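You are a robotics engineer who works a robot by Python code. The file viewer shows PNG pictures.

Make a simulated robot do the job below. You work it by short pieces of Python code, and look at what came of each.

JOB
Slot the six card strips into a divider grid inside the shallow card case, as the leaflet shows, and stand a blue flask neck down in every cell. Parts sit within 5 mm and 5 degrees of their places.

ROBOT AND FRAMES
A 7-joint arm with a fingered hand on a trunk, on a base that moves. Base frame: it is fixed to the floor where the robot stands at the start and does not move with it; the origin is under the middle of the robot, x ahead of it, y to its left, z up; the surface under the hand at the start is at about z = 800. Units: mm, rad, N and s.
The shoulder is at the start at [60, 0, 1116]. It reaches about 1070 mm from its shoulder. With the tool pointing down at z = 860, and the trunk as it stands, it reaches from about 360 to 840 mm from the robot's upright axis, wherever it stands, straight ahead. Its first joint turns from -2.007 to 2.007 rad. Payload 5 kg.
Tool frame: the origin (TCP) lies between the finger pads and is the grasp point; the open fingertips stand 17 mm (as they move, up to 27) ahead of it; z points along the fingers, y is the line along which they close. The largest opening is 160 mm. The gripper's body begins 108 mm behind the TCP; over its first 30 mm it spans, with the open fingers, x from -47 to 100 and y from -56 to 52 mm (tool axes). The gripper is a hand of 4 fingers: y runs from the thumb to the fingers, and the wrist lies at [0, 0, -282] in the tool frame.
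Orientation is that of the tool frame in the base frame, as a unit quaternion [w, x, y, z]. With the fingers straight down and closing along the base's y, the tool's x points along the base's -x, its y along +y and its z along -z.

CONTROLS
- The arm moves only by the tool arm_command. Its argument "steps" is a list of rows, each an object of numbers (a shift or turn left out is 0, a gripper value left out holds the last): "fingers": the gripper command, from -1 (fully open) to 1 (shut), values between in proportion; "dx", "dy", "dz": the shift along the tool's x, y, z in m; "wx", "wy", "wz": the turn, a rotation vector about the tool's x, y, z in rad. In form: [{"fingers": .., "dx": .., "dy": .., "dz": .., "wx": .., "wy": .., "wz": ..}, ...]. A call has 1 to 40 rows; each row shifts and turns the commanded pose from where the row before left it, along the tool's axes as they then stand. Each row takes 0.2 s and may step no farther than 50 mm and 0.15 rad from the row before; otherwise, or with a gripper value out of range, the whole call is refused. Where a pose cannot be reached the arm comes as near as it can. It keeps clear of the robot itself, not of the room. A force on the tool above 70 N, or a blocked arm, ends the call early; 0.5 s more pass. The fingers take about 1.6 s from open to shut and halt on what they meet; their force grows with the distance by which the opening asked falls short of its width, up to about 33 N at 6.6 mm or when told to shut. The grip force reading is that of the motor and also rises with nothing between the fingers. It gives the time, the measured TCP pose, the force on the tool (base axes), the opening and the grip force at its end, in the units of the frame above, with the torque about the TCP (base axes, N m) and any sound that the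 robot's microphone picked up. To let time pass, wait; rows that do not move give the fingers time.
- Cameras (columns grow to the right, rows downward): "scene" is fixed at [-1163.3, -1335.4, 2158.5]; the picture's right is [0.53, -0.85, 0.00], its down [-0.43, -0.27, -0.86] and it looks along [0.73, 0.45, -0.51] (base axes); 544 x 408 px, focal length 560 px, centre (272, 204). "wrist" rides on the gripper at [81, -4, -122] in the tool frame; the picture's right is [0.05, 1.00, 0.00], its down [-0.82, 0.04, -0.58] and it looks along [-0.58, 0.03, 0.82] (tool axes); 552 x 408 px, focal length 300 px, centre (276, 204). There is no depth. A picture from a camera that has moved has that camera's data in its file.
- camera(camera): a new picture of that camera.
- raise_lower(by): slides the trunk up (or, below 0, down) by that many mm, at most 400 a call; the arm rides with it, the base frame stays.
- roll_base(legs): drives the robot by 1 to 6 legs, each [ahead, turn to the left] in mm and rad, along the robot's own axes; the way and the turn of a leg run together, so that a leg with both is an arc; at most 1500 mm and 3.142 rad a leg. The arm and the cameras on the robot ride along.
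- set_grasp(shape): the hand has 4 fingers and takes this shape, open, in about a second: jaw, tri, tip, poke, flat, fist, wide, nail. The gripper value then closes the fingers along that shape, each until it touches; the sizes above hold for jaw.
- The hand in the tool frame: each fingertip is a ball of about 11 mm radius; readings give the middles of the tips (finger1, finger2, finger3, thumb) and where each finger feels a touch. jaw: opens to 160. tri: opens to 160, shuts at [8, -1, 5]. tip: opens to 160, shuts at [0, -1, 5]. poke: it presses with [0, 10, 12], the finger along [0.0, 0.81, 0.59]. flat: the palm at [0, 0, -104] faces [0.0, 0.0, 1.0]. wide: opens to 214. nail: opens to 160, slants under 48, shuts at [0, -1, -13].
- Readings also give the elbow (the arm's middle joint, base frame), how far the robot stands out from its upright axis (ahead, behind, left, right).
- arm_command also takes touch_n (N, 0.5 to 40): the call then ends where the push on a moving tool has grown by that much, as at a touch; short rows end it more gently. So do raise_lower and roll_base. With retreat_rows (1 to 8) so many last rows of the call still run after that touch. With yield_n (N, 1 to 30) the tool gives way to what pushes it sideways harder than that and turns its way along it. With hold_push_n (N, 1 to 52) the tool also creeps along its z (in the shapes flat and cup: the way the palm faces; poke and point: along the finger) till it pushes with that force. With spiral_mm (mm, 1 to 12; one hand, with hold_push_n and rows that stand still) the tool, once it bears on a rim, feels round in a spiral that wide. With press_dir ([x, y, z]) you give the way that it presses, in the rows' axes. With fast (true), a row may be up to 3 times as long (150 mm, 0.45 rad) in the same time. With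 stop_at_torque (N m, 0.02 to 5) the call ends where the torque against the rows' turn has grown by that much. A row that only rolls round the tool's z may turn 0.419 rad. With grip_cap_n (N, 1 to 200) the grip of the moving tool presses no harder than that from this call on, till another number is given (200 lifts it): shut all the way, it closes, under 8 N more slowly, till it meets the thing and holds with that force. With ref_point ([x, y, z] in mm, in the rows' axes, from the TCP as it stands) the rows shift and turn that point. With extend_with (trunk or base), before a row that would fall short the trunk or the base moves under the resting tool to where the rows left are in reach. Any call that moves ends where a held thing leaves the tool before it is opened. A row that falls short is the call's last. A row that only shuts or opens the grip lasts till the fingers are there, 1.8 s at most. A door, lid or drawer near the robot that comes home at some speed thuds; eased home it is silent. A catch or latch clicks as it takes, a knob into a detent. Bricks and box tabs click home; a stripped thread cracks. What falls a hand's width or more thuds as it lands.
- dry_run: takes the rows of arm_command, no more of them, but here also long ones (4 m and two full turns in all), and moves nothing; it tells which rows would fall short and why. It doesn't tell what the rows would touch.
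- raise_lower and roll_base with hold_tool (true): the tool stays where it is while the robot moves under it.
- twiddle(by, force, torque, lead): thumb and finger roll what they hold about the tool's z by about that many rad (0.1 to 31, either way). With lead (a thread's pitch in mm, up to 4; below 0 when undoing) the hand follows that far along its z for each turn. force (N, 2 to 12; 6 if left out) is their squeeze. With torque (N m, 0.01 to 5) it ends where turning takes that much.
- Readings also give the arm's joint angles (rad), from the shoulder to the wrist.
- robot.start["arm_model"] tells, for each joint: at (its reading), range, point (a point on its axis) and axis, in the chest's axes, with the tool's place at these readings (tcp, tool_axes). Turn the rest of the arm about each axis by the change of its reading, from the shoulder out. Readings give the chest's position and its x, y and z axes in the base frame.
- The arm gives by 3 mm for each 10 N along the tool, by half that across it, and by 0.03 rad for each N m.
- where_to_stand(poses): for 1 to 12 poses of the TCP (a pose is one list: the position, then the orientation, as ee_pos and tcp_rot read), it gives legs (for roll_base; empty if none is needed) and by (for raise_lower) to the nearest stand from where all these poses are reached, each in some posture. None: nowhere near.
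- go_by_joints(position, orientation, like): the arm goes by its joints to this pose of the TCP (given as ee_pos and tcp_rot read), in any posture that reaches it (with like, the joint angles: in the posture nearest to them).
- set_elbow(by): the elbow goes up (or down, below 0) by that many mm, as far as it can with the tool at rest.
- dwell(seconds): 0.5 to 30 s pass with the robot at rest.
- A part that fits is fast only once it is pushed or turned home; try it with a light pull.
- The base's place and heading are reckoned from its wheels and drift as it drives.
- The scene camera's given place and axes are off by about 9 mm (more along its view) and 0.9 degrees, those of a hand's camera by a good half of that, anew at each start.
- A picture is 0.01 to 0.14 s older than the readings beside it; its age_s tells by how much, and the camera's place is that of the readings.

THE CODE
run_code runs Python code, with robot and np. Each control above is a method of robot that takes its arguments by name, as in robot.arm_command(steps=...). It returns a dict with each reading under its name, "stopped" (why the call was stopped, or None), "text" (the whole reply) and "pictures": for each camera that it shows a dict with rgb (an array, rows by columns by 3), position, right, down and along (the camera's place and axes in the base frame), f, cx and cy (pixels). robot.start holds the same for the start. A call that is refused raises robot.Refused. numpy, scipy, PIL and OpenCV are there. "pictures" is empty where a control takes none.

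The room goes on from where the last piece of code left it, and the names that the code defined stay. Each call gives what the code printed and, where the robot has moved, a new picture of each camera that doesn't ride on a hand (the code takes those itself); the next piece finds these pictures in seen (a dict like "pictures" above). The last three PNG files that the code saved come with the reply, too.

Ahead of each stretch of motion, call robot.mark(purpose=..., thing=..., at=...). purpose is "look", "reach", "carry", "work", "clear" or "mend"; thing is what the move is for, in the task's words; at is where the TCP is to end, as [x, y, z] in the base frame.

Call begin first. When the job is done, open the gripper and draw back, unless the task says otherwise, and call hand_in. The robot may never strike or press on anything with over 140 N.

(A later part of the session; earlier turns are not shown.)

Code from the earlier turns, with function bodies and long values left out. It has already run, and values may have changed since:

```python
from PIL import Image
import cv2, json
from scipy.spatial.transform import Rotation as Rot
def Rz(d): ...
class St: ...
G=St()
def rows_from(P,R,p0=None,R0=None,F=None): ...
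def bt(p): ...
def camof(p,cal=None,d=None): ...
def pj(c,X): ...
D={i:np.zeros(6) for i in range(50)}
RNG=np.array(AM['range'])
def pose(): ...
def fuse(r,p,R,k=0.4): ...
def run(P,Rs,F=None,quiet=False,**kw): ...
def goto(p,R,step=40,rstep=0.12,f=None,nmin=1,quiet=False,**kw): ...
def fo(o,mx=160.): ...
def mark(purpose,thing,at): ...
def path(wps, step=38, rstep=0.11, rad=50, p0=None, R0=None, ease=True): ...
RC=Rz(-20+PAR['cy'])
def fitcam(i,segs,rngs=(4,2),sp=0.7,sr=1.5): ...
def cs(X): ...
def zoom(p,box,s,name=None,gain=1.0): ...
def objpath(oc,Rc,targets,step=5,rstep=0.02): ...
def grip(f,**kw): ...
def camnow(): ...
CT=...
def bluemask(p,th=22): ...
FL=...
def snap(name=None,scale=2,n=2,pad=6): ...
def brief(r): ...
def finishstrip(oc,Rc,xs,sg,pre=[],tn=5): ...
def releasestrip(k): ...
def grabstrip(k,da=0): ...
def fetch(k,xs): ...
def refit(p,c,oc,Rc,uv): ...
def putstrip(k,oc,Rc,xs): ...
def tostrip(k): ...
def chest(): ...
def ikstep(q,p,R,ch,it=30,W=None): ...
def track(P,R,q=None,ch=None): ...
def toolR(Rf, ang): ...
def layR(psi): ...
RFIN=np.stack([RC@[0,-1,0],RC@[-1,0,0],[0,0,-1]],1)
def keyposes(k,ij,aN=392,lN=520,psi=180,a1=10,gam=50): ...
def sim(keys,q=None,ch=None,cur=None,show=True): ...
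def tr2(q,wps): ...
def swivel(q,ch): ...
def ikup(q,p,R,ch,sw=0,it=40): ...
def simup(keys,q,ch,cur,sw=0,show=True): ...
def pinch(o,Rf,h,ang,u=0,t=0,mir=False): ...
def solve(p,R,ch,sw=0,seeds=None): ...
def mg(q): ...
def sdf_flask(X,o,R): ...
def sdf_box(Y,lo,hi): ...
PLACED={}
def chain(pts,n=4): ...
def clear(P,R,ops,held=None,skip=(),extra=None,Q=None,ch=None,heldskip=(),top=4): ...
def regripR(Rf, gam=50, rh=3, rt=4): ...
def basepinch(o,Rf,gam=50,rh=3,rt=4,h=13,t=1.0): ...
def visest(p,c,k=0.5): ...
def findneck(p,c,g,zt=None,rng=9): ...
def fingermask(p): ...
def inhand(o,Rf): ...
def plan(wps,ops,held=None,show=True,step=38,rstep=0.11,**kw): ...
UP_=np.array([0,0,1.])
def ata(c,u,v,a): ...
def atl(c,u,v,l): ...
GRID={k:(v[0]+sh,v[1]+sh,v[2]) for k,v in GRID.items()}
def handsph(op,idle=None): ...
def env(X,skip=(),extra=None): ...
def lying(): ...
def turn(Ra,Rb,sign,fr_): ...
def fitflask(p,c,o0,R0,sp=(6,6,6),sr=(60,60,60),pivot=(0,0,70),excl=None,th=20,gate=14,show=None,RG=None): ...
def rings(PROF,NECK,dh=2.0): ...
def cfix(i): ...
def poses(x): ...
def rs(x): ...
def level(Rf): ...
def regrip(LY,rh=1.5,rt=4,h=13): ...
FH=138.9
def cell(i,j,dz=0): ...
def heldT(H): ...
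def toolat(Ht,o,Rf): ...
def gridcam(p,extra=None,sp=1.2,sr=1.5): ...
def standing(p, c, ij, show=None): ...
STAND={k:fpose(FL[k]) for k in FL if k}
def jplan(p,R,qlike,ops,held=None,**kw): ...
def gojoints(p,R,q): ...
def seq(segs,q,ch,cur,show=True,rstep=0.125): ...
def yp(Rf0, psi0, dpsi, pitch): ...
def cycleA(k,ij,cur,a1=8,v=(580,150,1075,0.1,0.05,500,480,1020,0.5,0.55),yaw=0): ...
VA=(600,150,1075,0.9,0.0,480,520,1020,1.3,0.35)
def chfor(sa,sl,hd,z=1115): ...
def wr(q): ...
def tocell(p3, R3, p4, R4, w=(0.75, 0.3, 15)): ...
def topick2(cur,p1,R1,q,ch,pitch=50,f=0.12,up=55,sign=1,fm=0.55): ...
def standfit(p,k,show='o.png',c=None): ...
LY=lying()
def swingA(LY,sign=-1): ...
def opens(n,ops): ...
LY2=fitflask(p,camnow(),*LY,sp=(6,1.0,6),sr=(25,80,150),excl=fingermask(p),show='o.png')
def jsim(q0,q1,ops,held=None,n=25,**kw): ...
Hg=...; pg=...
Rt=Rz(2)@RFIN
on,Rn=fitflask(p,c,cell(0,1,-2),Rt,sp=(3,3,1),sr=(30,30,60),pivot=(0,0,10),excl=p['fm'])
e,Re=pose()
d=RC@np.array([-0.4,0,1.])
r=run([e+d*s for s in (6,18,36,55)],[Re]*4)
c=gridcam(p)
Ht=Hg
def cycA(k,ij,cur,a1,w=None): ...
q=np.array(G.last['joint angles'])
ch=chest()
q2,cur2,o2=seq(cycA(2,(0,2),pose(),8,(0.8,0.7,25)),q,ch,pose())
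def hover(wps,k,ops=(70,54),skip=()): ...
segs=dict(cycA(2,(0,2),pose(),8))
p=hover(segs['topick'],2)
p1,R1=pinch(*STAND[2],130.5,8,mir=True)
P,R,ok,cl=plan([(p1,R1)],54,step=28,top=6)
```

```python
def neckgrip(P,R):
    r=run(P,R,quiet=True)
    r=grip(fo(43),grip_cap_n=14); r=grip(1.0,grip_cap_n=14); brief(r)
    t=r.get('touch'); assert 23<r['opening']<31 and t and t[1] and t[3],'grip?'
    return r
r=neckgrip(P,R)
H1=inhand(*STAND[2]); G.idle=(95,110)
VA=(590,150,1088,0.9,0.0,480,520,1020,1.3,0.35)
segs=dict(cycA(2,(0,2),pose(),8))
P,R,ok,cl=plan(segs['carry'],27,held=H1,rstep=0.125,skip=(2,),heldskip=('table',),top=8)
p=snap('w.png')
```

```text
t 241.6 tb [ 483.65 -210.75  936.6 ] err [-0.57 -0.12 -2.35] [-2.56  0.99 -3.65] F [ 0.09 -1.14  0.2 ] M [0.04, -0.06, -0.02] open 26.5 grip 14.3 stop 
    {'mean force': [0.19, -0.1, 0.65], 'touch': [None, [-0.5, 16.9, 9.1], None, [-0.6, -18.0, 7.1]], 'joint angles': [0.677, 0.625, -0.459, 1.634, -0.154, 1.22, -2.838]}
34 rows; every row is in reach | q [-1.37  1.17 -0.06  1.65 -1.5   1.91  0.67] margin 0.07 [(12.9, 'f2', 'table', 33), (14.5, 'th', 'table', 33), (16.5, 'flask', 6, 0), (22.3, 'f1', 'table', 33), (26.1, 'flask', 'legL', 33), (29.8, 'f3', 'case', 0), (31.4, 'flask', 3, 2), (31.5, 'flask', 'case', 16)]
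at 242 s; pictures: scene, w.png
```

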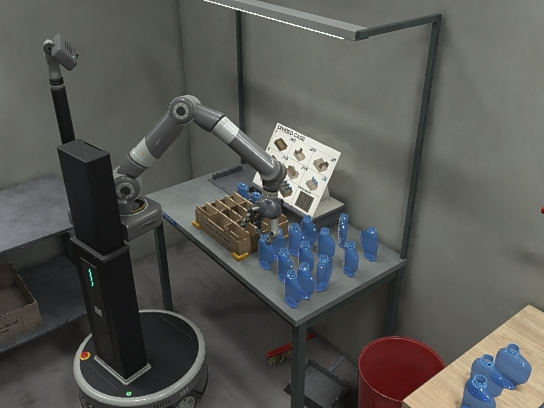

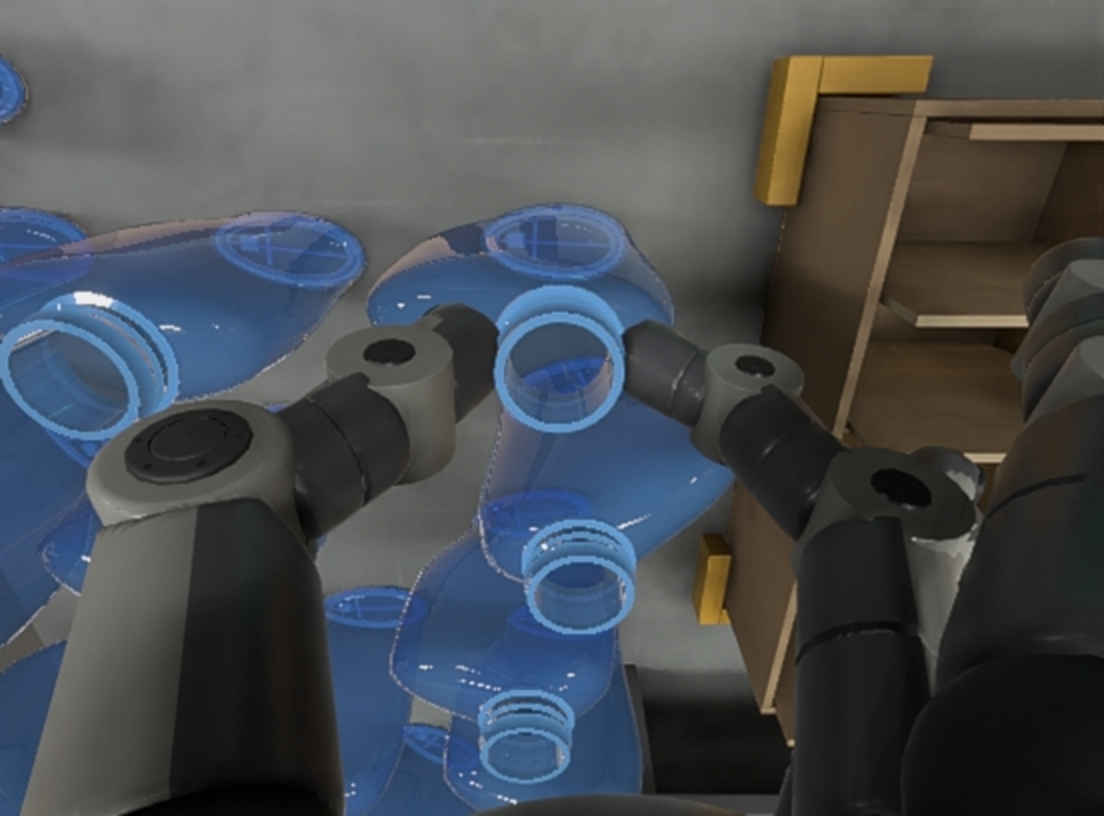

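```python
q=np.array(G.last['joint angles']); ch=chest()
for w in [(0.8,0.7,25),(0.75,0.3,15),None]:
    s=cycA(2,(0,2),pose(),8,w)[2:]; print(w); q2,cur2,o2=seq(s,q,ch,pose())
```

```text
(0.8, 0.7, 25)
carry    34 [-1.37  1.17 -0.06  1.65 -1.5   1.91  0.67] sw 4 margin 0.07 j 7 err 0.001 maxdq 0.19
swing    26 [-0.75  0.83 -0.8   1.84  0.42  1.83  1.26] sw 32 margin 0.32 j 6 err 0.001 maxdq 0.12
regrip   3 [-0.74  0.97 -0.75  1.84  0.57  1.73  1.21] sw 35 margin 0.72 j 4 err 0.001 maxdq 0.07
tocell   22 [-0.3   0.2  -1.09  2.35  2.03  0.48 -0.92] sw 11 margin 0.22 j 4 err 0.001 maxdq 0.4
place    5 [-0.15  0.63 -0.97  2.39  2.22  0.95 -1.16] sw 29 margin 0.17 j 4 err 0.0 maxdq 0.13
out      3 [-0.24  0.39 -1.07  2.38  2.11  0.69 -1.03] sw 20 margin 0.17 j 4 err 0.0 maxdq 0.13
(0.75, 0.3, 15)
carry    34 [-1.37  1.17 -0.06  1.65 -1.5   1.91  0.67] sw 4 margin 0.07 j 7 err 0.001 maxdq 0.19
swing    26 [-0.75  0.83 -0.8   1.84  0.42  1.83  1.26] sw 32 margin 0.32 j 6 err 0.001 maxdq 0.12
regrip   3 [-0.74  0.97 -0.75  1.84  0.57  1.73  1.21] sw 35 margin 0.72 j 4 err 0.001 maxdq 0.07
tocell   24 [-0.08  0.14 -0.85  2.35  2.12  0.42 -1.01] sw 6 margin 0.22 j 4 err 0.0 maxdq 0.73
place    5 [-0.01  0.54 -0.82  2.39  2.29  0.87 -1.26] sw 22 margin 0.17 j 4 err 0.0 maxdq 0.12
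out      3 [-0.07  0.3  -0.87  2.38  2.2   0.6  -1.13] sw 13 margin 0.17 j 4 err 0.0 maxdq 0.13
None
carry    34 [-1.37  1.17 -0.06  1.65 -1.5   1.91  0.67] sw 4 margin 0.07 j 7 err 0.001 maxdq 0.19
swing    26 [-0.75  0.83 -0.8   1.84  0.42  1.83  1.26] sw 32 margin 0.32 j 6 err 0.001 maxdq 0.12
regrip   3 [-0.74  0.97 -0.75  1.84  0.57  1.73  1.21] sw 35 margin 0.72 j 4 err 0.001 maxdq 0.07
tocell   19 [-1.7  -0.13 -2.41  2.35  2.53  0.27 -1.45] sw -5 margin 0.16 j 3 err 0.001 maxdq 1.13
place    5 [-1.86 -0.31 -2.57  2.42  2.85  0.48 -1.96] sw -10 margin 0.0 j 2 err 0.104 maxdq 0.26
out      3 [-1.79 -0.25 -2.49  2.38  2.8   0.39 -1.83] sw -9 margin 0.0 j 2 err 0.062 maxdq 0.08
at 242 s; pictures: none, as the robot has not moved
```

```python
import itertools,time
res=[]; t0=time.time()
for fy1,fp1,fy2,fp2,a2 in itertools.product((0.7,0.9,1.1),(0,-0.15),(1.1,1.3,1.45),(0.2,0.35,0.5),(480,)):
    v=(590,150,1088,fy1,fp1,a2,520,1020,fy2,fp2); s=cycleA(2,(0,2),pose(),8,v)[2:5]
    q2,cur2,o2=seq(s,q,ch,pose(),show=False); Q=np.vstack([x[2] for x in o2]); m=np.minimum(Q-RNG[:,0],RNG[:,1]-Q)[5:].min(); E=max(x[3].max() for x in o2)
    res.append((round(swivel(q2,ch)),round(m,2),round(E,3),len(o2[0][0]),v[3:5],v[8:]))
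for x in sorted(res,reverse=True)[:16]: print(x)
print(time.time()-t0)
```

```text
(50, np.float64(0.27), np.float64(0.001), 35, (1.1, -0.15), (1.45, 0.2))
(50, np.float64(0.26), np.float64(0.001), 35, (1.1, -0.15), (1.3, 0.2))
(50, np.float64(0.25), np.float64(0.001), 35, (0.9, -0.15), (1.45, 0.2))
(49, np.float64(0.26), np.float64(0.001), 35, (1.1, -0.15), (1.1, 0.2))
(49, np.float64(0.25), np.float64(0.001), 35, (0.9, -0.15), (1.3, 0.2))
(49, np.float64(0.23), np.float64(0.001), 35, (0.7, -0.15), (1.45, 0.2))
(49, np.float64(0.23), np.float64(0.001), 35, (0.7, -0.15), (1.3, 0.2))
(48, np.float64(0.25), np.float64(0.001), 35, (0.9, -0.15), (1.1, 0.2))
(48, np.float64(0.23), np.float64(0.001), 35, (0.7, -0.15), (1.1, 0.2))
(45, np.float64(0.25), np.float64(0.001), 34, (1.1, -0.15), (1.45, 0.35))
(44, np.float64(0.24), np.float64(0.001), 34, (0.9, -0.15), (1.45, 0.35))
(44, np.float64(0.22), np.float64(0.001), 34, (0.7, -0.15), (1.45, 0.35))
(43, np.float64(0.25), np.float64(0.001), 34, (1.1, -0.15), (1.3, 0.35))
(43, np.float64(0.24), np.float64(0.001), 34, (0.9, -0.15), (1.3, 0.35))
(42, np.float64(0.3), np.float64(0.001), 35, (1.1, 0), (1.45, 0.2))
(42, np.float64(0.29), np.float64(0.001), 35, (1.1, 0), (1.3, 0.2))
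9.800692558288574
at 242 s; pictures: none, as the robot has not moved
```

```python
VA=(590,150,1088,1.0,-0.05,480,520,1020,1.4,0.2)
s=cycA(2,(0,2),pose(),8,(0.8,0.7,25))[2:]; seq(s,q,ch,pose())
def laydown(k,wps,H1,ops=[58,58,75,92,92],sw=swingA,minc=10):
    global LY,LY2
    G.idle=(95,110)
    P,R,ok,cl=plan(wps,27,held=H1,rstep=0.125,skip=(k,),heldskip=('table',),top=6)
    assert ok and cl[0][0]>minc,'not clear'
    p2,R2=P[-1]-UP_*6,R[-1]; mark('carry','blue flask',p2)
    r=run(P,R); STAND.pop(k); assert not r['stopped'] and r['opening']>22
    r=goto(p2,R2,step=3.2,touch_n=2.5,quiet=True); print('down',bt(r['force']),r['stopped'])
    r=grip(fo(58)); LY=lying(); G.idle=(110,124)
    P,R,ok,cl=plan(sw(LY),ops,rstep=0.125,extra={'lying':LY},top=4)
    assert ok and cl[0][0]>minc,'not clear'
    mark('reach','blue flask',regrip(LY,rt=5,h=14)[0]); r=run(P,R,opens(len(P),ops))
    p=snap('w.png'); LY2=fitflask(p,camnow(),*LY,sp=(6,1.0,6),sr=(25,80,150),excl=fingermask(p),show='o.png')
RL_=layR(140)
laydown(2,dict(s)['carry'],H1)
```

```text
carry    35 [-1.44  1.18 -0.15  1.65 -1.41  1.84  0.66] sw 9 margin 0.07 j 7 err 0.001 maxdq 0.22
swing    26 [-0.85  0.93 -0.96  1.84  0.44  1.98  1.12] sw 41 margin 0.32 j 6 err 0.001 maxdq 0.12
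regrip   3 [-0.84  1.07 -0.91  1.84  0.59  1.9   1.08] sw 44 margin 0.72 j 4 err 0.001 maxdq 0.08
tocell   22 [-0.38  0.24 -1.19  2.35  1.99  0.52 -0.88] sw 13 margin 0.22 j 4 err 0.001 maxdq 0.37
place    5 [-0.19  0.67 -1.02  2.39  2.19  0.98 -1.12] sw 32 margin 0.17 j 4 err 0.0 maxdq 0.13
out      3 [-0.3   0.43 -1.14  2.38  2.07  0.74 -0.98] sw 23 margin 0.17 j 4 err 0.0 maxdq 0.12
35 rows; every row is in reach | q [-1.44  1.18 -0.15  1.65 -1.41  1.84  0.66] margin 0.07 [(12.9, 'f2', 'table', 34), (14.5, 'th', 'table', 34), (16.6, 'flask', 6, 0), (22.3, 'f1', 'table', 34), (26.1, 'flask', 'legL', 34), (30.2, 'f3', 'case', 0)]
t 249.1 tb [379.43 571.89 825.6 ] err [-0.13  1.2   0.49] [-4.16 -2.16  0.36] F [-0.13  0.06 -1.  ] M [-0.02, 0.03, 0.0] open 26.4 grip 14.4 stop 
    {'touch': [None, [-0.1, 15.7, 5.9], None, [-1.1, -16.2, 5.3]], 'joint angles': [-1.445, 1.182, -0.161, 1.648, -1.395, 1.838, 0.654]}
down [-0.97 -0.25  0.2 ] None
26 rows; every row is in reach | q [-0.86  0.94 -0.97  1.84  0.44  1.99  1.11] margin 0.33 [(14.6, 'f2', 'lying', 0), (16.9, 'th', 'lying', 0), (26.7, 'f2', 'table', 0), (32.5, 'th', 'table', 0)]
t 257.4 tb [485.78 485.82 896.3 ] err [ 1.01 -1.26  0.28] [0.26 2.62 0.31] F [-0.93  0.51  0.  ] M [-0.0, 0.01, 0.02] open 91.7 grip 0.0 stop 
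    {'joint angles': [-0.855, 0.937, -0.97, 1.836, 0.436, 1.993, 1.105]}
flask shift u,t,h [ 3.4  0.4 -0.3] turn [-0.8 -2.1 -6.8] n 138 / 185 rms 0.5 mean 0.0
at 257 s; pictures: scene, w.png, o.png
```

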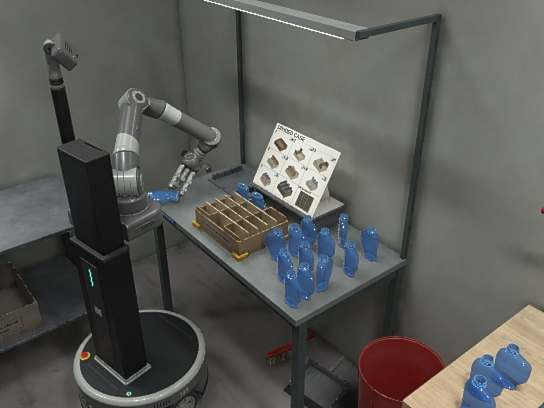

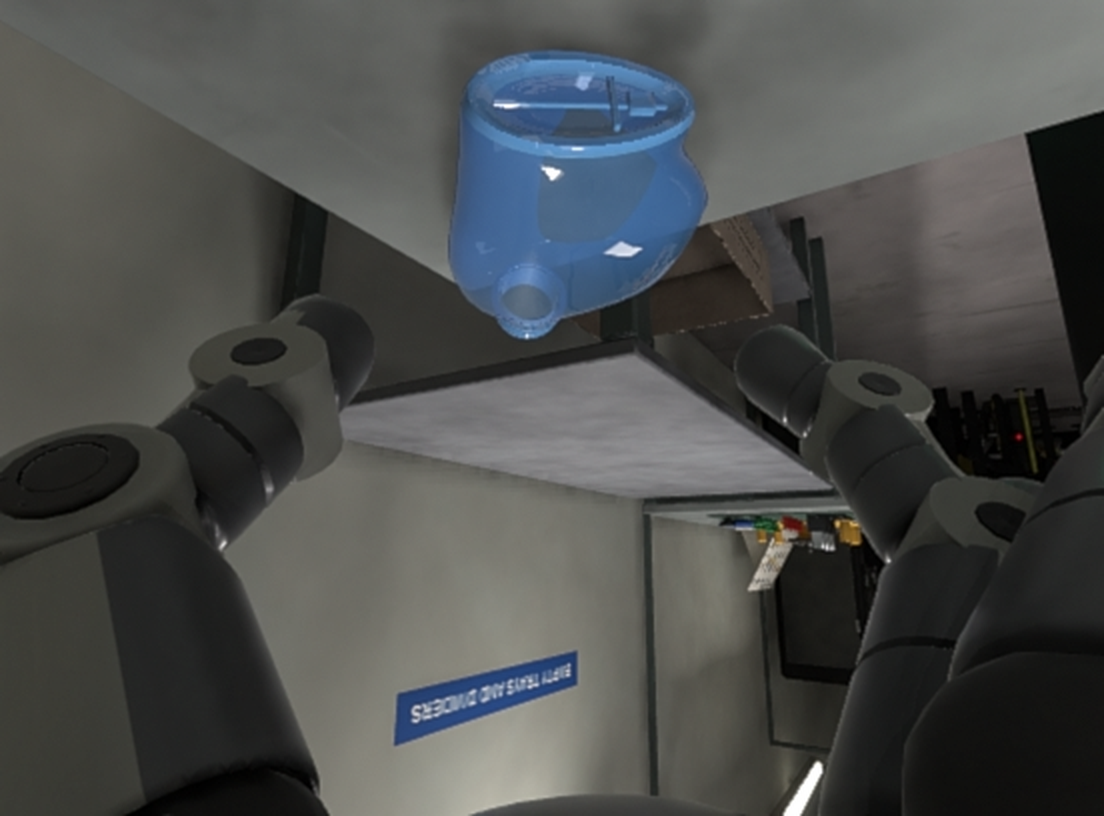

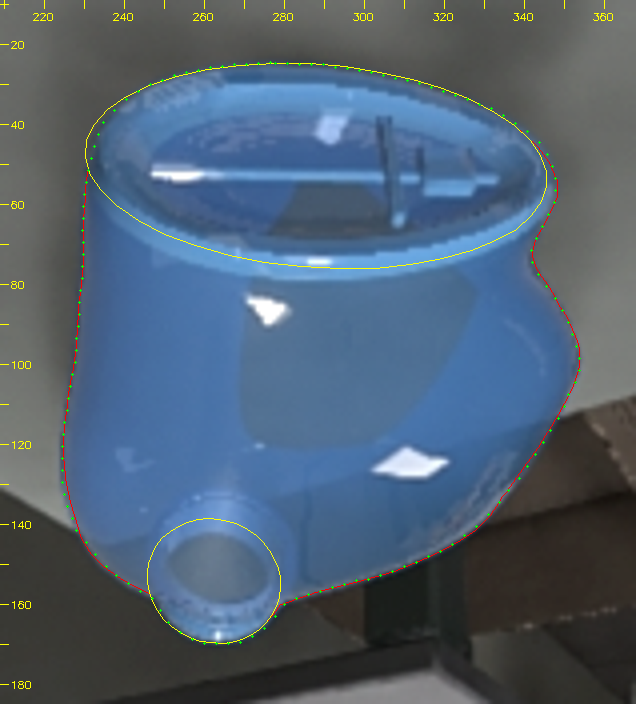

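```python
def prepA(LY2,ij,w=(0.8,0.7,25),rh=2.8,rt=5,h=14):
    global Ht
    p3,R3=regrip(LY2,rh=rh,rt=rt,h=h); p3=p3+UP_*0.6
    Rp=LY2[1]@Rot.from_rotvec(np.radians([0,-1.2,-1.5])).as_matrix()
    Hp=(R3.T@(LY2[0]+LY2[1]@[2,-0.8,2.2]-p3),R3.T@Rp); Ht=Hp; p4,R4=toolat(Hp,cell(*ij),Rz(1.5)@RFIN)
    t=tocell(p3,R3,p4,R4,w); t[1]=(t[1][0]+UP_*22,)+t[1][1:]; t[2]=(p4+UP_*142,R4,20); t[3]=(p4+UP_*118,R4)
    segs=[('regrip',[(p3-R3[:,2]*6+UP_*22,R3,15),(p3,R3)]),('tocell',t),('place',[(p4-UP_*2,R4)]),('out',[(p4+RC@[-22,0,55],R4)])]
    q=np.array(G.last['joint angles']); ch=chest(); qq,cc,oo=seq(segs,q,ch,pose())
    G.idle=(116,124); P,R,Q,E=oo[0]; print('regrip',clear(P,R,84,extra={'lying':LY2},top=5))
    G.idle=(95,110); P,R,Q,E=oo[1]; print('carry',clear(P[1:],R[1:],60,Hp,Q=Q[1:],ch=ch,top=4))
    P,R,Q,E=oo[2]; print('place',clear(P,R,59,Q=Q,ch=ch,top=5))
    G.idle=(95,110,124); P,R,Q,E=oo[3]; print('open',clear([p4-UP_*2]+P,[R4]+R,70,top=5))
    return dict(segs),oo
S,oo=prepA(LY2,(0,2)); print(oo[1][2])
```

```text
regrip   3 [-0.85  1.08 -0.93  1.86  0.6   1.92  1.09] sw 45 margin 0.7 j 4 err 0.001 maxdq 0.08
tocell   21 [-0.36  0.25 -1.21  2.32  1.82  0.57 -0.78] sw 14 margin 0.24 j 4 err 0.001 maxdq 0.4
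place    5 [-0.15  0.67 -1.02  2.37  2.1   1.01 -1.11] sw 32 margin 0.19 j 4 err 0.0 maxdq 0.12
out      3 [-0.25  0.45 -1.15  2.41  1.97  0.85 -1.03] sw 24 margin 0.15 j 4 err 0.0 maxdq 0.11
regrip [(3.9, 'f1', 'table', 2), (6.2, 'th', 'table', 2), (7.7, 'th', 'lying', 2), (8.1, 'f2', 'lying', 2), (9.9, 'f2', 'table', 2)]
carry [(7.0, 'flask', 'case', 8), (21.5, 'f1', 'case', 4), (34.3, 'flask', 'c01', 16), (44.3, 'f3', 'case', 5)]
place [(6.5, 'th', 'c01', 4), (10.8, 'th', 'case', 4), (15.6, 'f3', 'case', 4), (18.4, 'f2', 'case', 4), (27.5, 'f3', 4, 4)]
open [(3.4, 'th', 'c01', 0), (10.2, 'th', 'case', 0), (15.6, 'f3', 'case', 0), (19.0, 'f2', 'case', 0), (27.5, 'f3', 4, 0)]
[[-0.86  1.04 -0.94  1.87  0.56  1.93  1.1 ]
 [-0.88  0.96 -0.99  1.89  0.49  1.95  1.1 ]
 [-0.89  0.9  -1.04  1.91  0.43  1.9   1.05]
 [-0.9   0.85 -1.09  1.93  0.39  1.82  0.99]
 [-0.92  0.8  -1.15  1.96  0.35  1.74  0.93]
 [-0.93  0.75 -1.21  1.98  0.33  1.66  0.86]
 [-0.94  0.7  -1.27  2.01  0.31  1.57  0.79]
 [-0.96  0.64 -1.32  2.03  0.3   1.48  0.72]
 [-0.97  0.58 -1.38  2.06  0.29  1.38  0.64]
 [-0.97  0.52 -1.43  2.08  0.29  1.29  0.56]
 [-0.97  0.44 -1.48  2.09  0.29  1.19  0.47]
 [-0.95  0.37 -1.51  2.1   0.29  1.1   0.37]
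 [-0.92  0.28 -1.53  2.1   0.29  1.02  0.26]
 [-0.87  0.19 -1.52  2.1   0.31  0.93  0.16]
 [-0.8   0.12 -1.5   2.12  0.39  0.8   0.1 ]
 [-0.77  0.07 -1.49  2.16  0.51  0.67  0.09]
 [-0.72  0.04 -1.46  2.2   0.67  0.54  0.06]
 [-0.6   0.06 -1.37  2.24  0.96  0.46 -0.11]
 [-0.48  0.09 -1.27  2.27  1.32  0.42 -0.36]
 [-0.4   0.16 -1.23  2.3   1.73  0.47 -0.68]
 [-0.36  0.25 -1.21  2.32  1.82  0.57 -0.78]]
at 257 s; pictures: none, as the robot has not moved
```

```python
def tocell(p3,R3,p4,R4,w=(0.75,0.3,15),up=115):
    Rf3=R3@Ht[1]; Rl=level(Rf3); psi=np.degrees(np.arctan2(*bt(Rl[:,2])[[1,0]]))%360; rel=Rl.T@R3
    Rm=Rz(180-psi+w[2])@Rot.from_rotvec(Rl[:,0]*np.radians(90*w[1])).as_matrix()@Rl@rel
    pm=p3+(p4-p3)*w[0]; pm[2]=p4[2]+125
    return [(p3+UP_*up,R3,70),(pm,Rm,70),(p4+UP_*133,R4,20),(p4+UP_*115,R4)]
S,oo=prepA(LY2,(0,2),w=(0.85,0.6,25)); print(oo[1][2][-8:])
```

```text
regrip   3 [-0.85  1.08 -0.93  1.86  0.6   1.92  1.09] sw 45 margin 0.7 j 4 err 0.001 maxdq 0.08
tocell   24 [-0.24  0.19 -1.07  2.32  1.86  0.51 -0.82] sw 10 margin 0.24 j 4 err 0.001 maxdq 0.47
place    5 [-0.1   0.62 -0.95  2.37  2.13  0.96 -1.15] sw 29 margin 0.19 j 4 err 0.0 maxdq 0.13
out      3 [-0.18  0.4  -1.07  2.41  2.01  0.79 -1.07] sw 20 margin 0.15 j 4 err 0.0 maxdq 0.11
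regrip [(3.9, 'f1', 'table', 2), (6.2, 'th', 'table', 2), (7.7, 'th', 'lying', 2), (8.1, 'f2', 'lying', 2), (9.9, 'f2', 'table', 2)]
carry [(18.0, 'flask', 'case', 22), (40.9, 'flask', 'c01', 22), (48.7, 'f1', 'table', 0), (52.0, 'flask', 'table', 0)]
place [(6.5, 'th', 'c01', 4), (10.8, 'th', 'case', 4), (15.6, 'f3', 'case', 4), (18.4, 'f2', 'case', 4), (27.5, 'f3', 4, 4)]
open [(3.4, 'th', 'c01', 0), (10.2, 'th', 'case', 0), (15.6, 'f3', 'case', 0), (19.0, 'f2', 'case', 0), (27.5, 'f3', 4, 0)]
[[-0.5   0.24 -1.25  1.98  0.29  0.98  0.08]
 [-0.49  0.2  -1.26  2.03  0.4   0.84  0.09]
 [-0.49  0.15 -1.27  2.09  0.51  0.71  0.11]
 [-0.47  0.11 -1.24  2.15  0.67  0.57  0.08]
 [-0.4   0.09 -1.18  2.2   0.91  0.46 -0.04]
 [-0.31  0.08 -1.1   2.25  1.28  0.39 -0.3 ]
 [-0.26  0.12 -1.07  2.3   1.75  0.42 -0.7 ]
 [-0.24  0.19 -1.07  2.32  1.86  0.51 -0.82]]
at 257 s; pictures: none, as the robot has not moved
```

```python
import io,contextlib
def quiet(f,*a,**k):
    with contextlib.redirect_stdout(io.StringIO()): return f(*a,**k)
def bestA(LY2,ij):
    res=[]
    for w in itertools.product((0.75,0.9),(0.6,0.8,0.95),(15,30)):
        S,oo=quiet(prepA,LY2,ij,w); Q=np.vstack([x[2] for x in oo]); m=np.minimum(Q-RNG[:,0],RNG[:,1]-Q).min()
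        res.append((round(np.abs(np.diff(Q,axis=0)).max(),2),round(Q[:,5].min(),2),round(m,2),len(oo[1][0]),w))
    res.sort(); print(res[:5]); return res[0][-1]
w=bestA(LY2,(0,2)); S,oo=prepA(LY2,(0,2),w=w)
def camtool(c): return c[0]-c[1]@CT[1].T@CT[0],c[1]@CT[1].T
def heldfit(p,c,H,show=None):
    # base rim and neck ring only: the body's edge is faint against card
    ec,Rec=camtool(c); o,Rf=ec+Rec@H[0],Rec@H[1]; ex=np.ones((408,552),np.uint8); th=np.linspace(0,2*np.pi,30)
    b=pj(c,o+np.outer(38*np.cos(th),Rf[:,0])+np.outer(21*np.sin(th),Rf[:,1])); n=pj(c,o+Rf[:,2]*FH+np.outer(15*np.cos(th),Rf[:,0])+np.outer(24*np.sin(th),Rf[:,1]))
    for x in (b,n): cv2.fillConvexPoly(ex,cv2.convexHull(x.astype(np.int32)),0)
    o,Rf=fitflask(p,c,o,Rf,sp=(0.7,0.7,0.5),sr=(40,20,15),pivot=(0,0,12),excl=ex|p['fm'],gate=6,show=show)
    return Rec.T@(o-ec),Rec.T@Rf
def regripcarry(S,LY2,ij):
    global Hg,Hh,pg
    P,R=path(S['regrip'],26); r=run(P,R,opens(len(P),[90,86,84]),quiet=True); print('touch',r.get('touch'),bt(r['force']))
    r=grip(fo(73),grip_cap_n=12); r=grip(fo(56),grip_cap_n=12); t=r.get('touch'); print(r['opening'],t,bt(r['force']))
    assert 56<r['opening']<66 and t and t[1] and t[3],'grip?'
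    pg=snap(n=1); cg=camnow(); eg=pose()
    P,R=path(S['tocell'],38,0.125); mark('carry','blue flask',S['place'][0][0]); r=run(P,R); p=snap('w.png')
    o,Rf=fitflask(pg,cg,*LY2,sp=(4,3,4),sr=(60,80,150),pivot=(0,0,10),excl=fingermask(pg),show='o1.png'); Hg=(eg[1].T@(o-eg[0]),eg[1].T@Rf)
    c=gridcam(p); ec,Rec=camtool(c); e,Re=pose(); print('tool by grid - est',bt(ec-e),Rot.from_matrix(Rec@Re.T).as_rotvec()*1000)
    Hh=heldfit(p,c,Hg,'o.png'); G.vis=(ec,Rec)
    print('vs cell',cs(ec+Rec@Hh[0])-cs(cell(*ij)),np.degrees(Rot.from_matrix(RFIN.T@Rec@Hh[1]).as_rotvec()))
regripcarry(S,LY2,(0,2))
```

```text
[(np.float64(0.34), np.float64(0.26), np.float64(0.0), 22, (0.75, 0.95, 15)), (np.float64(0.35), np.float64(0.44), np.float64(0.15), 23, (0.9, 0.8, 30)), (np.float64(0.37), np.float64(0.26), np.float64(0.0), 24, (0.75, 0.95, 30)), (np.float64(0.42), np.float64(0.44), np.float64(0.15), 22, (0.9, 0.8, 15)), (np.float64(0.45), np.float64(0.41), np.float64(0.15), 25, (0.9, 0.6, 30))]
regrip   3 [-0.85  1.08 -0.93  1.86  0.6   1.92  1.09] sw 45 margin 0.7 j 4 err 0.001 maxdq 0.08
tocell   22 [-1.78 -0.12 -2.52  2.32  2.14  0.27 -1.1 ] sw -4 margin 0.05 j 3 err 0.0 maxdq 0.34
place    5 [-1.85 -0.31 -2.57  2.41  2.78  0.44 -1.91] sw -10 margin 0.0 j 2 err 0.108 maxdq 0.31
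out      3 [-1.7  -0.26 -2.47  2.41  2.59  0.41 -1.73] sw -9 margin 0.0 j 2 err 0.068 maxdq 0.09
regrip [(3.9, 'f1', 'table', 2), (6.2, 'th', 'table', 2), (7.7, 'th', 'lying', 2), (8.1, 'f2', 'lying', 2), (9.9, 'f2', 'table', 2)]
carry [(11.0, 'flask', 'c01', 17), (11.3, 'flask', 'case', 11), (48.7, 'f1', 'table', 0), (51.4, 'flask', 'c00', 15)]
place [(6.5, 'th', 'c01', 4), (10.8, 'th', 'case', 4), (15.6, 'f3', 'case', 4), (18.4, 'f2', 'case', 4), (27.5, 'f3', 4, 4)]
open [(3.4, 'th', 'c01', 0), (10.2, 'th', 'case', 0), (15.6, 'f3', 'case', 0), (19.0, 'f2', 'case', 0), (27.5, 'f3', 4, 0)]
touch None [ 0.12  0.26 -0.1 ]
59.9 [None, [1.5, 33.1, 8.4], None, [-1.8, -33.1, 3.4]] [ 0.51  0.93 -0.7 ]
t 266.1 tb [ 647.28  -40.06 1052.4 ] err [-0.66  0.32 -0.19] [-0.81  3.41 -1.79] F [-0.44  1.22 -0.4 ] M [0.03, 0.01, 0.01] open 58.9 grip 11.5 stop 
    {'touch': [None, [0.9, 31.9, 7.6], None, [-1.4, -32.1, 2.3]], 'joint angles': [-1.541, -0.147, -2.267, 2.321, 2.246, 0.229, -1.204]}
flask shift u,t,h [ 1.3 -0.8  2.9] turn [-0.4 -0.9 -1.5] n 96 / 139 rms 0.63 mean -0.09
cam 63 [-1.78 -2.01 -0.03 -2.16  0.5  -0.24] {'g0': (8, 0.0), 'g1': (8, -0.0), 'g2': (5, 0.1), 'Lwt2': (1, -0.5), 'Rt2': (1, 0.0), 'Rt3': (3, -0.1), 'Rt4': (2, -0.0), 'cR': (10, 0.1)}
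tool by grid - est [-1.67 -0.54 -0.4 ] [-1.05  1.98 -0.76]
flask shift u,t,h [ 0.5 -0.6 -0.3] turn [1.1 0.1 0.3] n 55 / 80 rms 0.42 mean 0.02
vs cell [ -2.31  -0.1  117.16] [ 0.56  0.48 -0.93]
at 266 s; pictures: scene, w.png, o1.png, o.png
```

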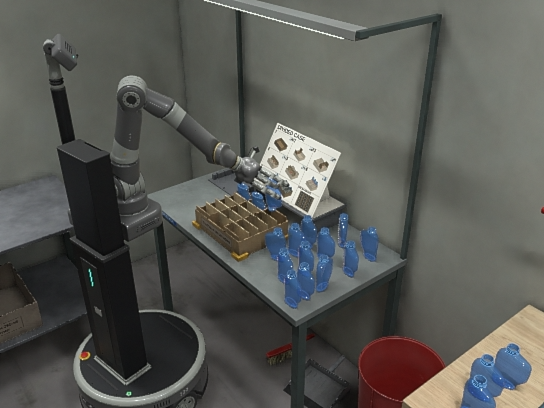

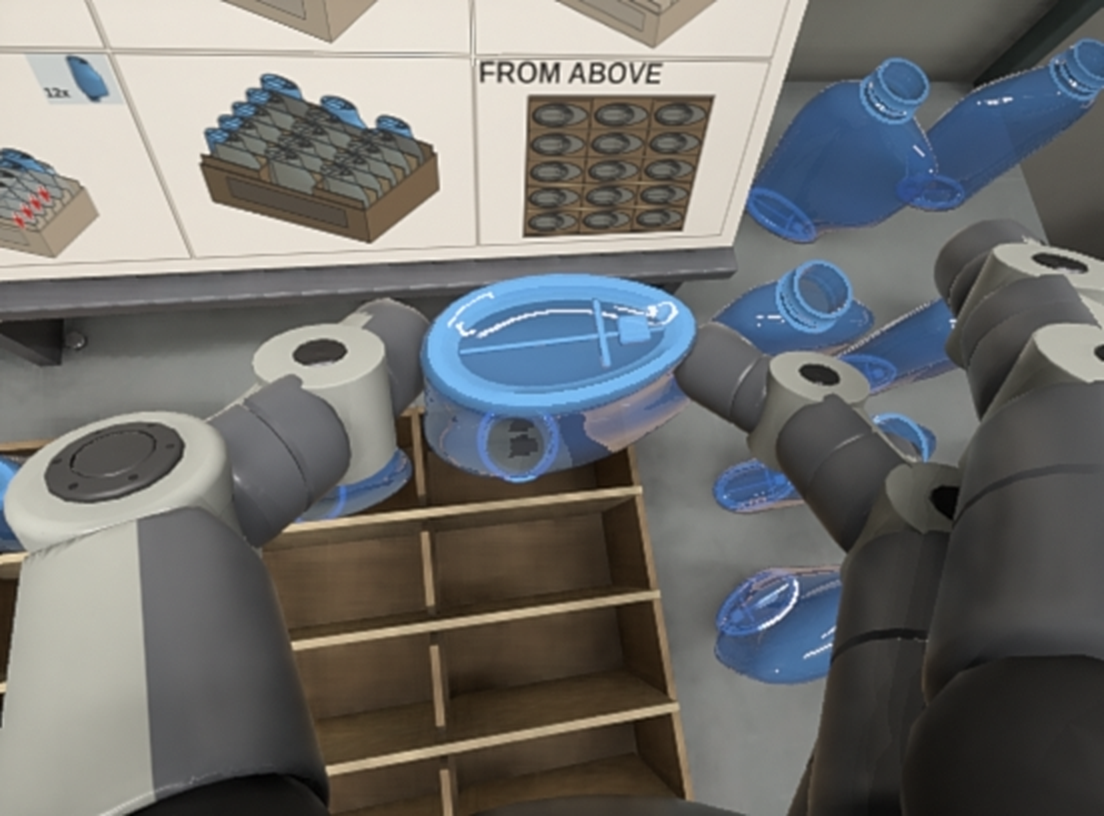

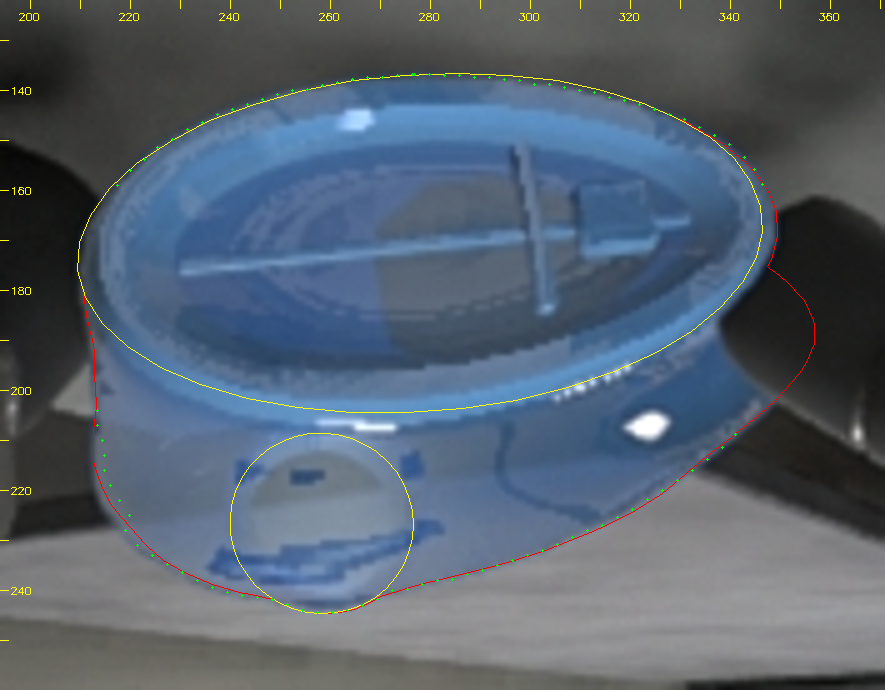

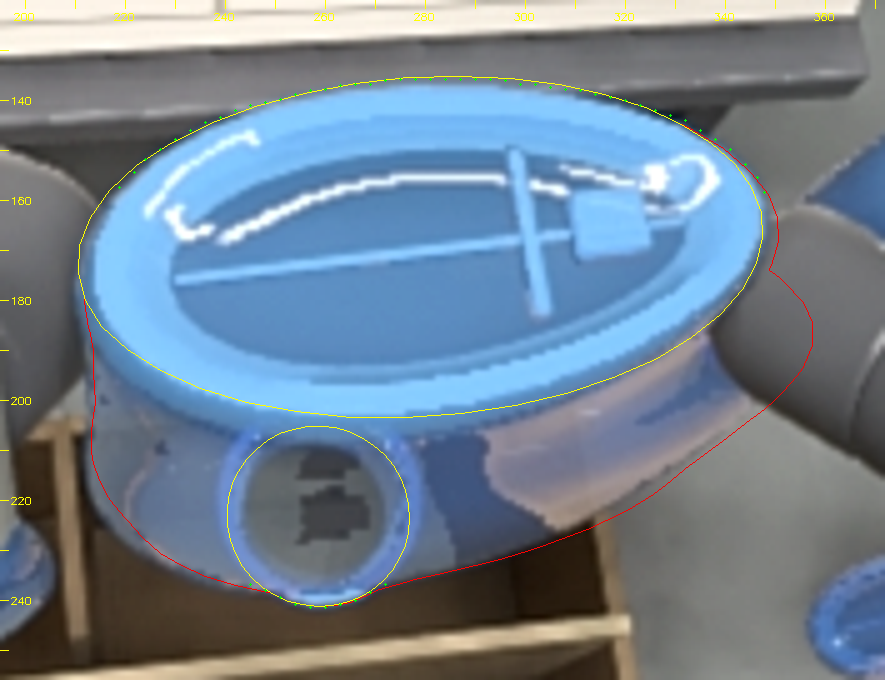

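```python
ec,Rec=G.vis; oc,Rc=ec+Rec@Hh[0],Rec@Hh[1]; e0=pose(); G.est=(ec,Rec)
Rt=Rz(1.0)@RFIN
P1,R1_=objpath(oc,Rc,[(cell(0,2,98),Rt,12),(cell(0,2,-3),Rt,19)],rstep=0.03)
print(robot.dry_run(steps=rows_from(P1,R1_))['text'])
Q,E=track(P1,R1_); print(Q,E)
q=np.array(G.last['joint angles']); ch=chest(); print(swivel(q,ch))
seq(cycA(6,(1,2),pose(),0,(0.9,0.8,30)),q,ch,pose());
```

```text
would fall short: row 6, 7, 8 (row 6: joint 2, 3 at its end (1 is at the shoulder); short by 14.0 mm and 0.0 rad; another posture of the arm reaches the last pose; with extend_with the robot looks for a place from which the rows are in reach)
fingertips at the last pose, as now bent (base frame): [[565.0, -358.0, 964.0], [577.0, -304.0, 934.0], [531.0, -341.0, 917.0], [617.0, -232.0, 927.0]]
[[-1.6  -0.17 -2.33  2.33  2.33  0.24 -1.3 ]
 [-1.66 -0.19 -2.38  2.33  2.39  0.25 -1.38]
 [-1.76 -0.22 -2.48  2.34  2.5   0.29 -1.52]
 [-1.83 -0.26 -2.55  2.35  2.57  0.34 -1.62]
 [-1.83 -0.3  -2.55  2.35  2.67  0.38 -1.76]
 [-1.85 -0.31 -2.57  2.37  2.71  0.4  -1.82]
 [-1.85 -0.31 -2.57  2.38  2.75  0.41 -1.86]
 [-1.86 -0.31 -2.57  2.4   2.79  0.41 -1.9 ]] [0.   0.   0.   0.   0.   0.03 0.07 0.11]
-6.764626426715065
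topick   27 [-1.49 -0.31 -2.57  1.77 -0.53  1.04 -2.57] sw -11 margin 0.0 j 2 err 0.239 maxdq 0.33
pick     4 [-1.48 -0.31 -2.57  1.92 -0.51  0.82 -2.46] sw -10 margin 0.0 j 2 err 0.287 maxdq 0.07
carry    38 [-1.92  1.51 -0.76  1.57 -0.77  1.63  0.34] sw 52 margin 0.0 j 1 err 0.273 maxdq 0.41
swing    26 [-1.05  1.37 -1.4   1.84  0.13  2.85  0.33] sw 75 margin 0.01 j 6 err 0.001 maxdq 0.16
regrip   3 [-1.06  1.54 -1.36  1.84  0.29  2.86  0.31] sw 81 margin 0.0 j 6 err 0.0 maxdq 0.08
tocell   23 [-0.48  1.28 -1.82  2.44  1.53  1.8  -0.71] sw 79 margin 0.01 j 6 err 0.0 maxdq 0.14
place    5 [-0.43  1.44 -1.51  2.49  1.88  1.8  -0.82] sw 82 margin 0.07 j 4 err 0.0 maxdq 0.09
out      3 [-0.46  1.34 -1.7   2.47  1.66  1.8  -0.76] sw 79 margin 0.07 j 4 err 0.0 maxdq 0.11
at 266 s; pictures: scene
```

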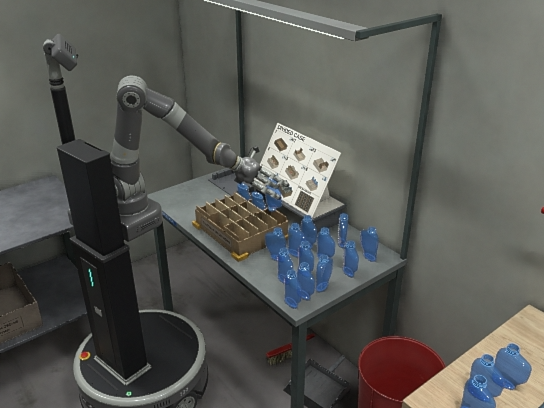

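```python
P1,R1_=objpath(oc,Rc,[(cell(0,2,101),Rt,9)],rstep=0.03)
print(robot.dry_run(steps=rows_from(P1,R1_))['text'][:60])
r=run(P1,R1_)
p=snap(); c=gridcam(p); ec,Rec=camtool(c); Hh=heldfit(p,c,Hh); oc,Rc=ec+Rec@Hh[0],Rec@Hh[1]; d=cs(oc)-cs(cell(0,2)); dn=cs(oc+Rc[:,2]*FH)-cs(cell(0,2,-FH)); print('base',d,'neck',dn,np.degrees(Rot.from_matrix(RFIN.T@Rc).as_rotvec()))
assert np.abs(d[:2]).max()<3 and np.abs(dn[:2]).max()<3
G.est=(ec,Rec); by=-(d[2]-8)
r=robot.raise_lower(by=float(by)); fuse(r,ec+UP_*by,Rec); brief(r)
p=snap('w.png'); c=gridcam(p); ec,Rec=camtool(c); oc,Rc=ec+Rec@Hh[0],Rec@Hh[1]; print('vs cell',cs(oc)-cs(cell(0,2)),np.degrees(Rot.from_matrix(RFIN.T@Rc).as_rotvec()))
```

```text
every row is in reach
fingertips at the last pose, as now be
t 266.9 tb [ 648.8   -40.14 1037.6 ] err [0.57 0.51 1.55] [-1.4  -4.21 -1.1 ] F [-0.68  0.71 -0.5 ] M [-0.01, -0.04, -0.01] open 58.9 grip 11.9 stop 
    {'touch': [None, [1.0, 32.2, 7.9], None, [-1.7, -31.6, 2.9]], 'joint angles': [-1.649, -0.18, -2.37, 2.325, 2.384, 0.244, -1.36]}
cam 64 [-0.99 -1.67 -0.09 -1.39 -0.13 -1.08] {'g0': (9, -0.0), 'g1': (8, -0.1), 'g2': (5, 0.1), 'Lwt2': (3, 0.1), 'Rt2': (1, -0.1), 'Rt3': (3, -0.1), 'Rt4': (1, 0.0), 'cR': (9, 0.1)}
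flask shift u,t,h [ 0.2 -0.  -0. ] turn [ 0.  -0.1  0.3] n 55 / 79 rms 0.41 mean -0.02
base [  0.07   0.3  101.64] neck [  0.52  -0.16 101.64] [ 0.18  0.19 -0.64]
t 268.6 tb [649.46 -40.75 943.3 ] err [ 1.15 -0.6   0.33] [ 3.65 -1.14 -0.24] F [-0.17  0.47 -0.4 ] M [-0.02, 0.0, 0.02] open 58.9 grip 11.8 stop 
    {'touch': [None, [1.2, 31.4, 8.4], None, [-1.9, -32.2, 1.9]], 'joint angles': [-1.614, -0.188, -2.332, 2.323, 2.423, 0.237, -1.4]}
cam 65 [-0.26  1.23 -0.44  0.82  0.42  0.49] {'g0': (8, 0.1), 'g1': (9, -0.0), 'cR': (3, -0.0), 'cB': (1, -0.3)}
vs cell [0.71 3.34 7.81] [ 0.08  0.03 -0.64]
at 269 s; pictures: scene, w.png
```

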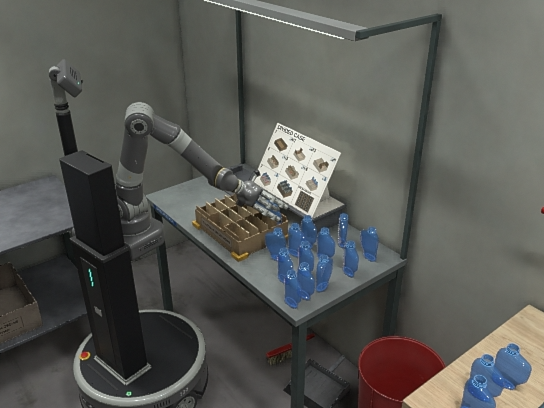

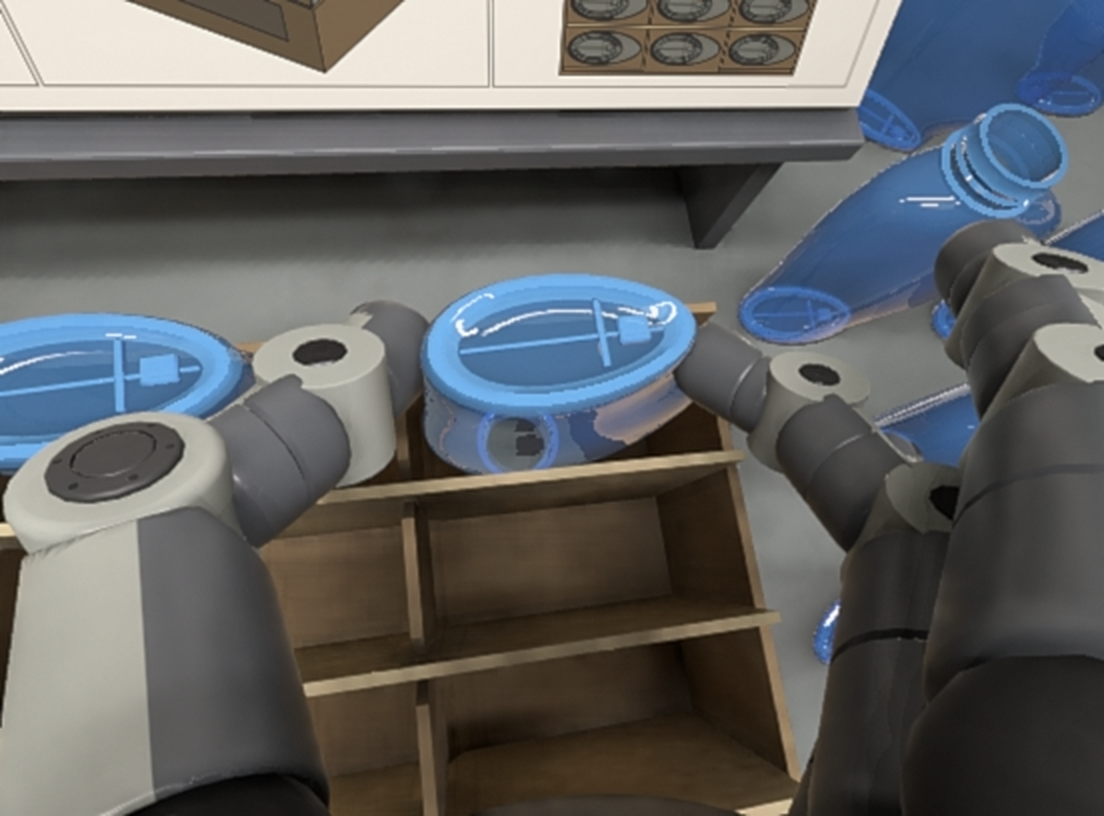

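```python
print(list(GRID))
c1=camnow()
a=zoom(p,(180,130,420,400),4,gain=1.3)
for cc,col in ((c1,(0,255,0)),(c,(255,0,0))):
    for n,s in GRID.items():
        X=np.linspace(s[0],s[1],20); 
        if ((X-cc[0])@cc[1][:,2]).min()<20: continue
        uv=(pj(cc,X)-[180,130])*4; cv2.polylines(a,[uv.astype(np.int32)],False,col,1)
Image.fromarray(a).save('o.png')
e,Re=pose(); print(cs(e+Re@Hh[0])-cs(cell(0,2)))
```

```text
['g0', 'g1', 'g2', 'g3', 'Lt0', 'Lt1', 'Lt2', 'Lt3', 'Lt4', 'Lwt', 'Lwt2', 'Rt0', 'Rt1', 'Rt2', 'Rt3', 'Rt4', 'Rwt', 'Rwt2', 'cL', 'cR', 'tF', 'tL', 'cB', 'cF']
[0.53 0.05 8.13]
at 269 s; pictures: o.png
```

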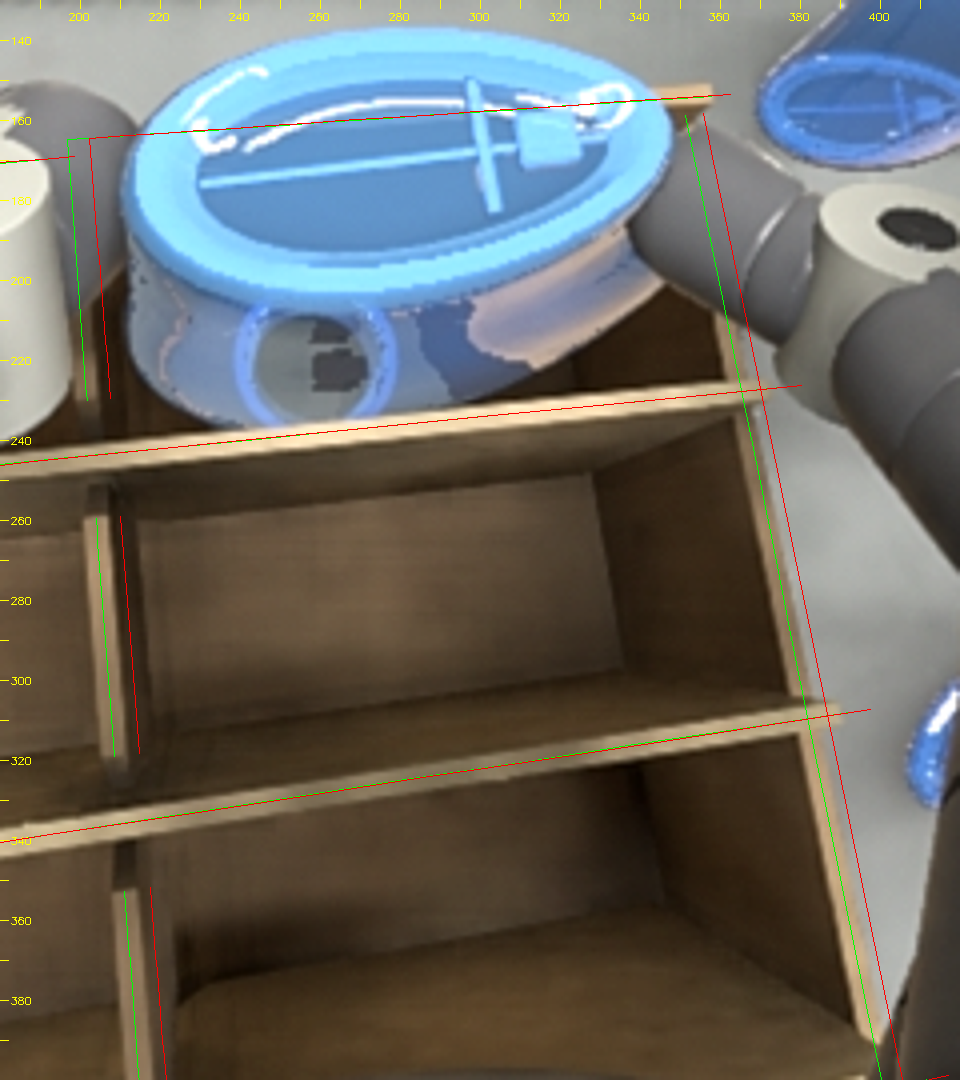

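```python
e,Re=pose(); P,R=objpath(e+Re@Hh[0],Re@Hh[1],[(cell(0,2,-4),Re@Hh[1],3)])
print(robot.dry_run(steps=rows_from(P,R))['text'][:60])
r=run(P,R,touch_n=2.5); e,Re=pose(); d=cs(e+Re@Hh[0])-cs(cell(0,2)); print('height',d)
assert d[2]<1.5
mark('clear','blue flask',e+UP_*94)
r=grip(fo(71)); print(r['opening'],bt(r['force']))
r=robot.raise_lower(by=94); fuse(r,e+UP_*94,Re); brief(r)
def gridcam(p,extra=None,sp=2.0,sr=2.0):
    fm=fingermask(p); p['fm']=fm; p['mask']=fm|cv2.dilate((bluemask(p)>8).astype(np.uint8),np.ones((11,11),np.uint8))
    c0=camof(p); c1=camnow(); D[p['i']]=np.r_[c1[0]-c0[0],np.zeros(3)]
    return fitcam(p['i'],GRID,sp=sp,sr=sr)
p=snap('w.png'); c=gridcam(p); PLACED['c02']=standing(p,c,(0,2),show='o.png')
```

```text
every row is in reach
fingertips at the last pose, as now be
t 270.3 tb [647.86 -41.34 933.1 ] err [-0.38 -0.9   2.13] [ 1.26 -0.91 -2.7 ] F [ 0.45 -0.37  1.  ] M [0.01, 0.0, 0.02] open 58.9 grip 12.2 stop stopped in row 5: the force on the tool changed by as much as was asked; the commanded pos
    {'touch': [None, [1.2, 32.7, 8.1], None, [-2.2, -31.6, 3.0]], 'joint angles': [-1.632, -0.215, -2.346, 2.33, 2.525, 0.255, -1.524]}
height [-0.39 -0.93 -1.87]
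70.5 [-0.17  0.47  0.5 ]
t 273.4 tb [ 648.47  -40.69 1026.9 ] err [ 0.61  0.65 -0.2 ] [0.94 0.22 2.55] F [0.53 0.3  0.5 ] M [-0.05, -0.02, -0.03] open 70.6 grip 0.1 stop 
    {'joint angles': [-1.618, -0.218, -2.332, 2.332, 2.541, 0.253, -1.545]}
cam 66 [-1.56 -1.07  0.24 -2.61  0.77 -0.11] {'g0': (4, 0.1), 'g1': (8, 0.0), 'g2': (6, 0.1), 'Lwt2': (2, -0.3), 'Rt2': (1, -0.1), 'Rt3': (3, -0.1), 'Rt4': (3, -0.0), 'Rwt': (2, 0.3), 'cR': (9, 0.2)}
flask shift u,t,h [ 0.1 -0.2 -0.4] turn [ 0.   0.1 -1.5] n 35 / 38 rms 0.57 mean 0.15
cell (0, 2) base off [ 0.22 -0.13 -1.56]
at 273 s; pictures: scene, w.png, o.png
```

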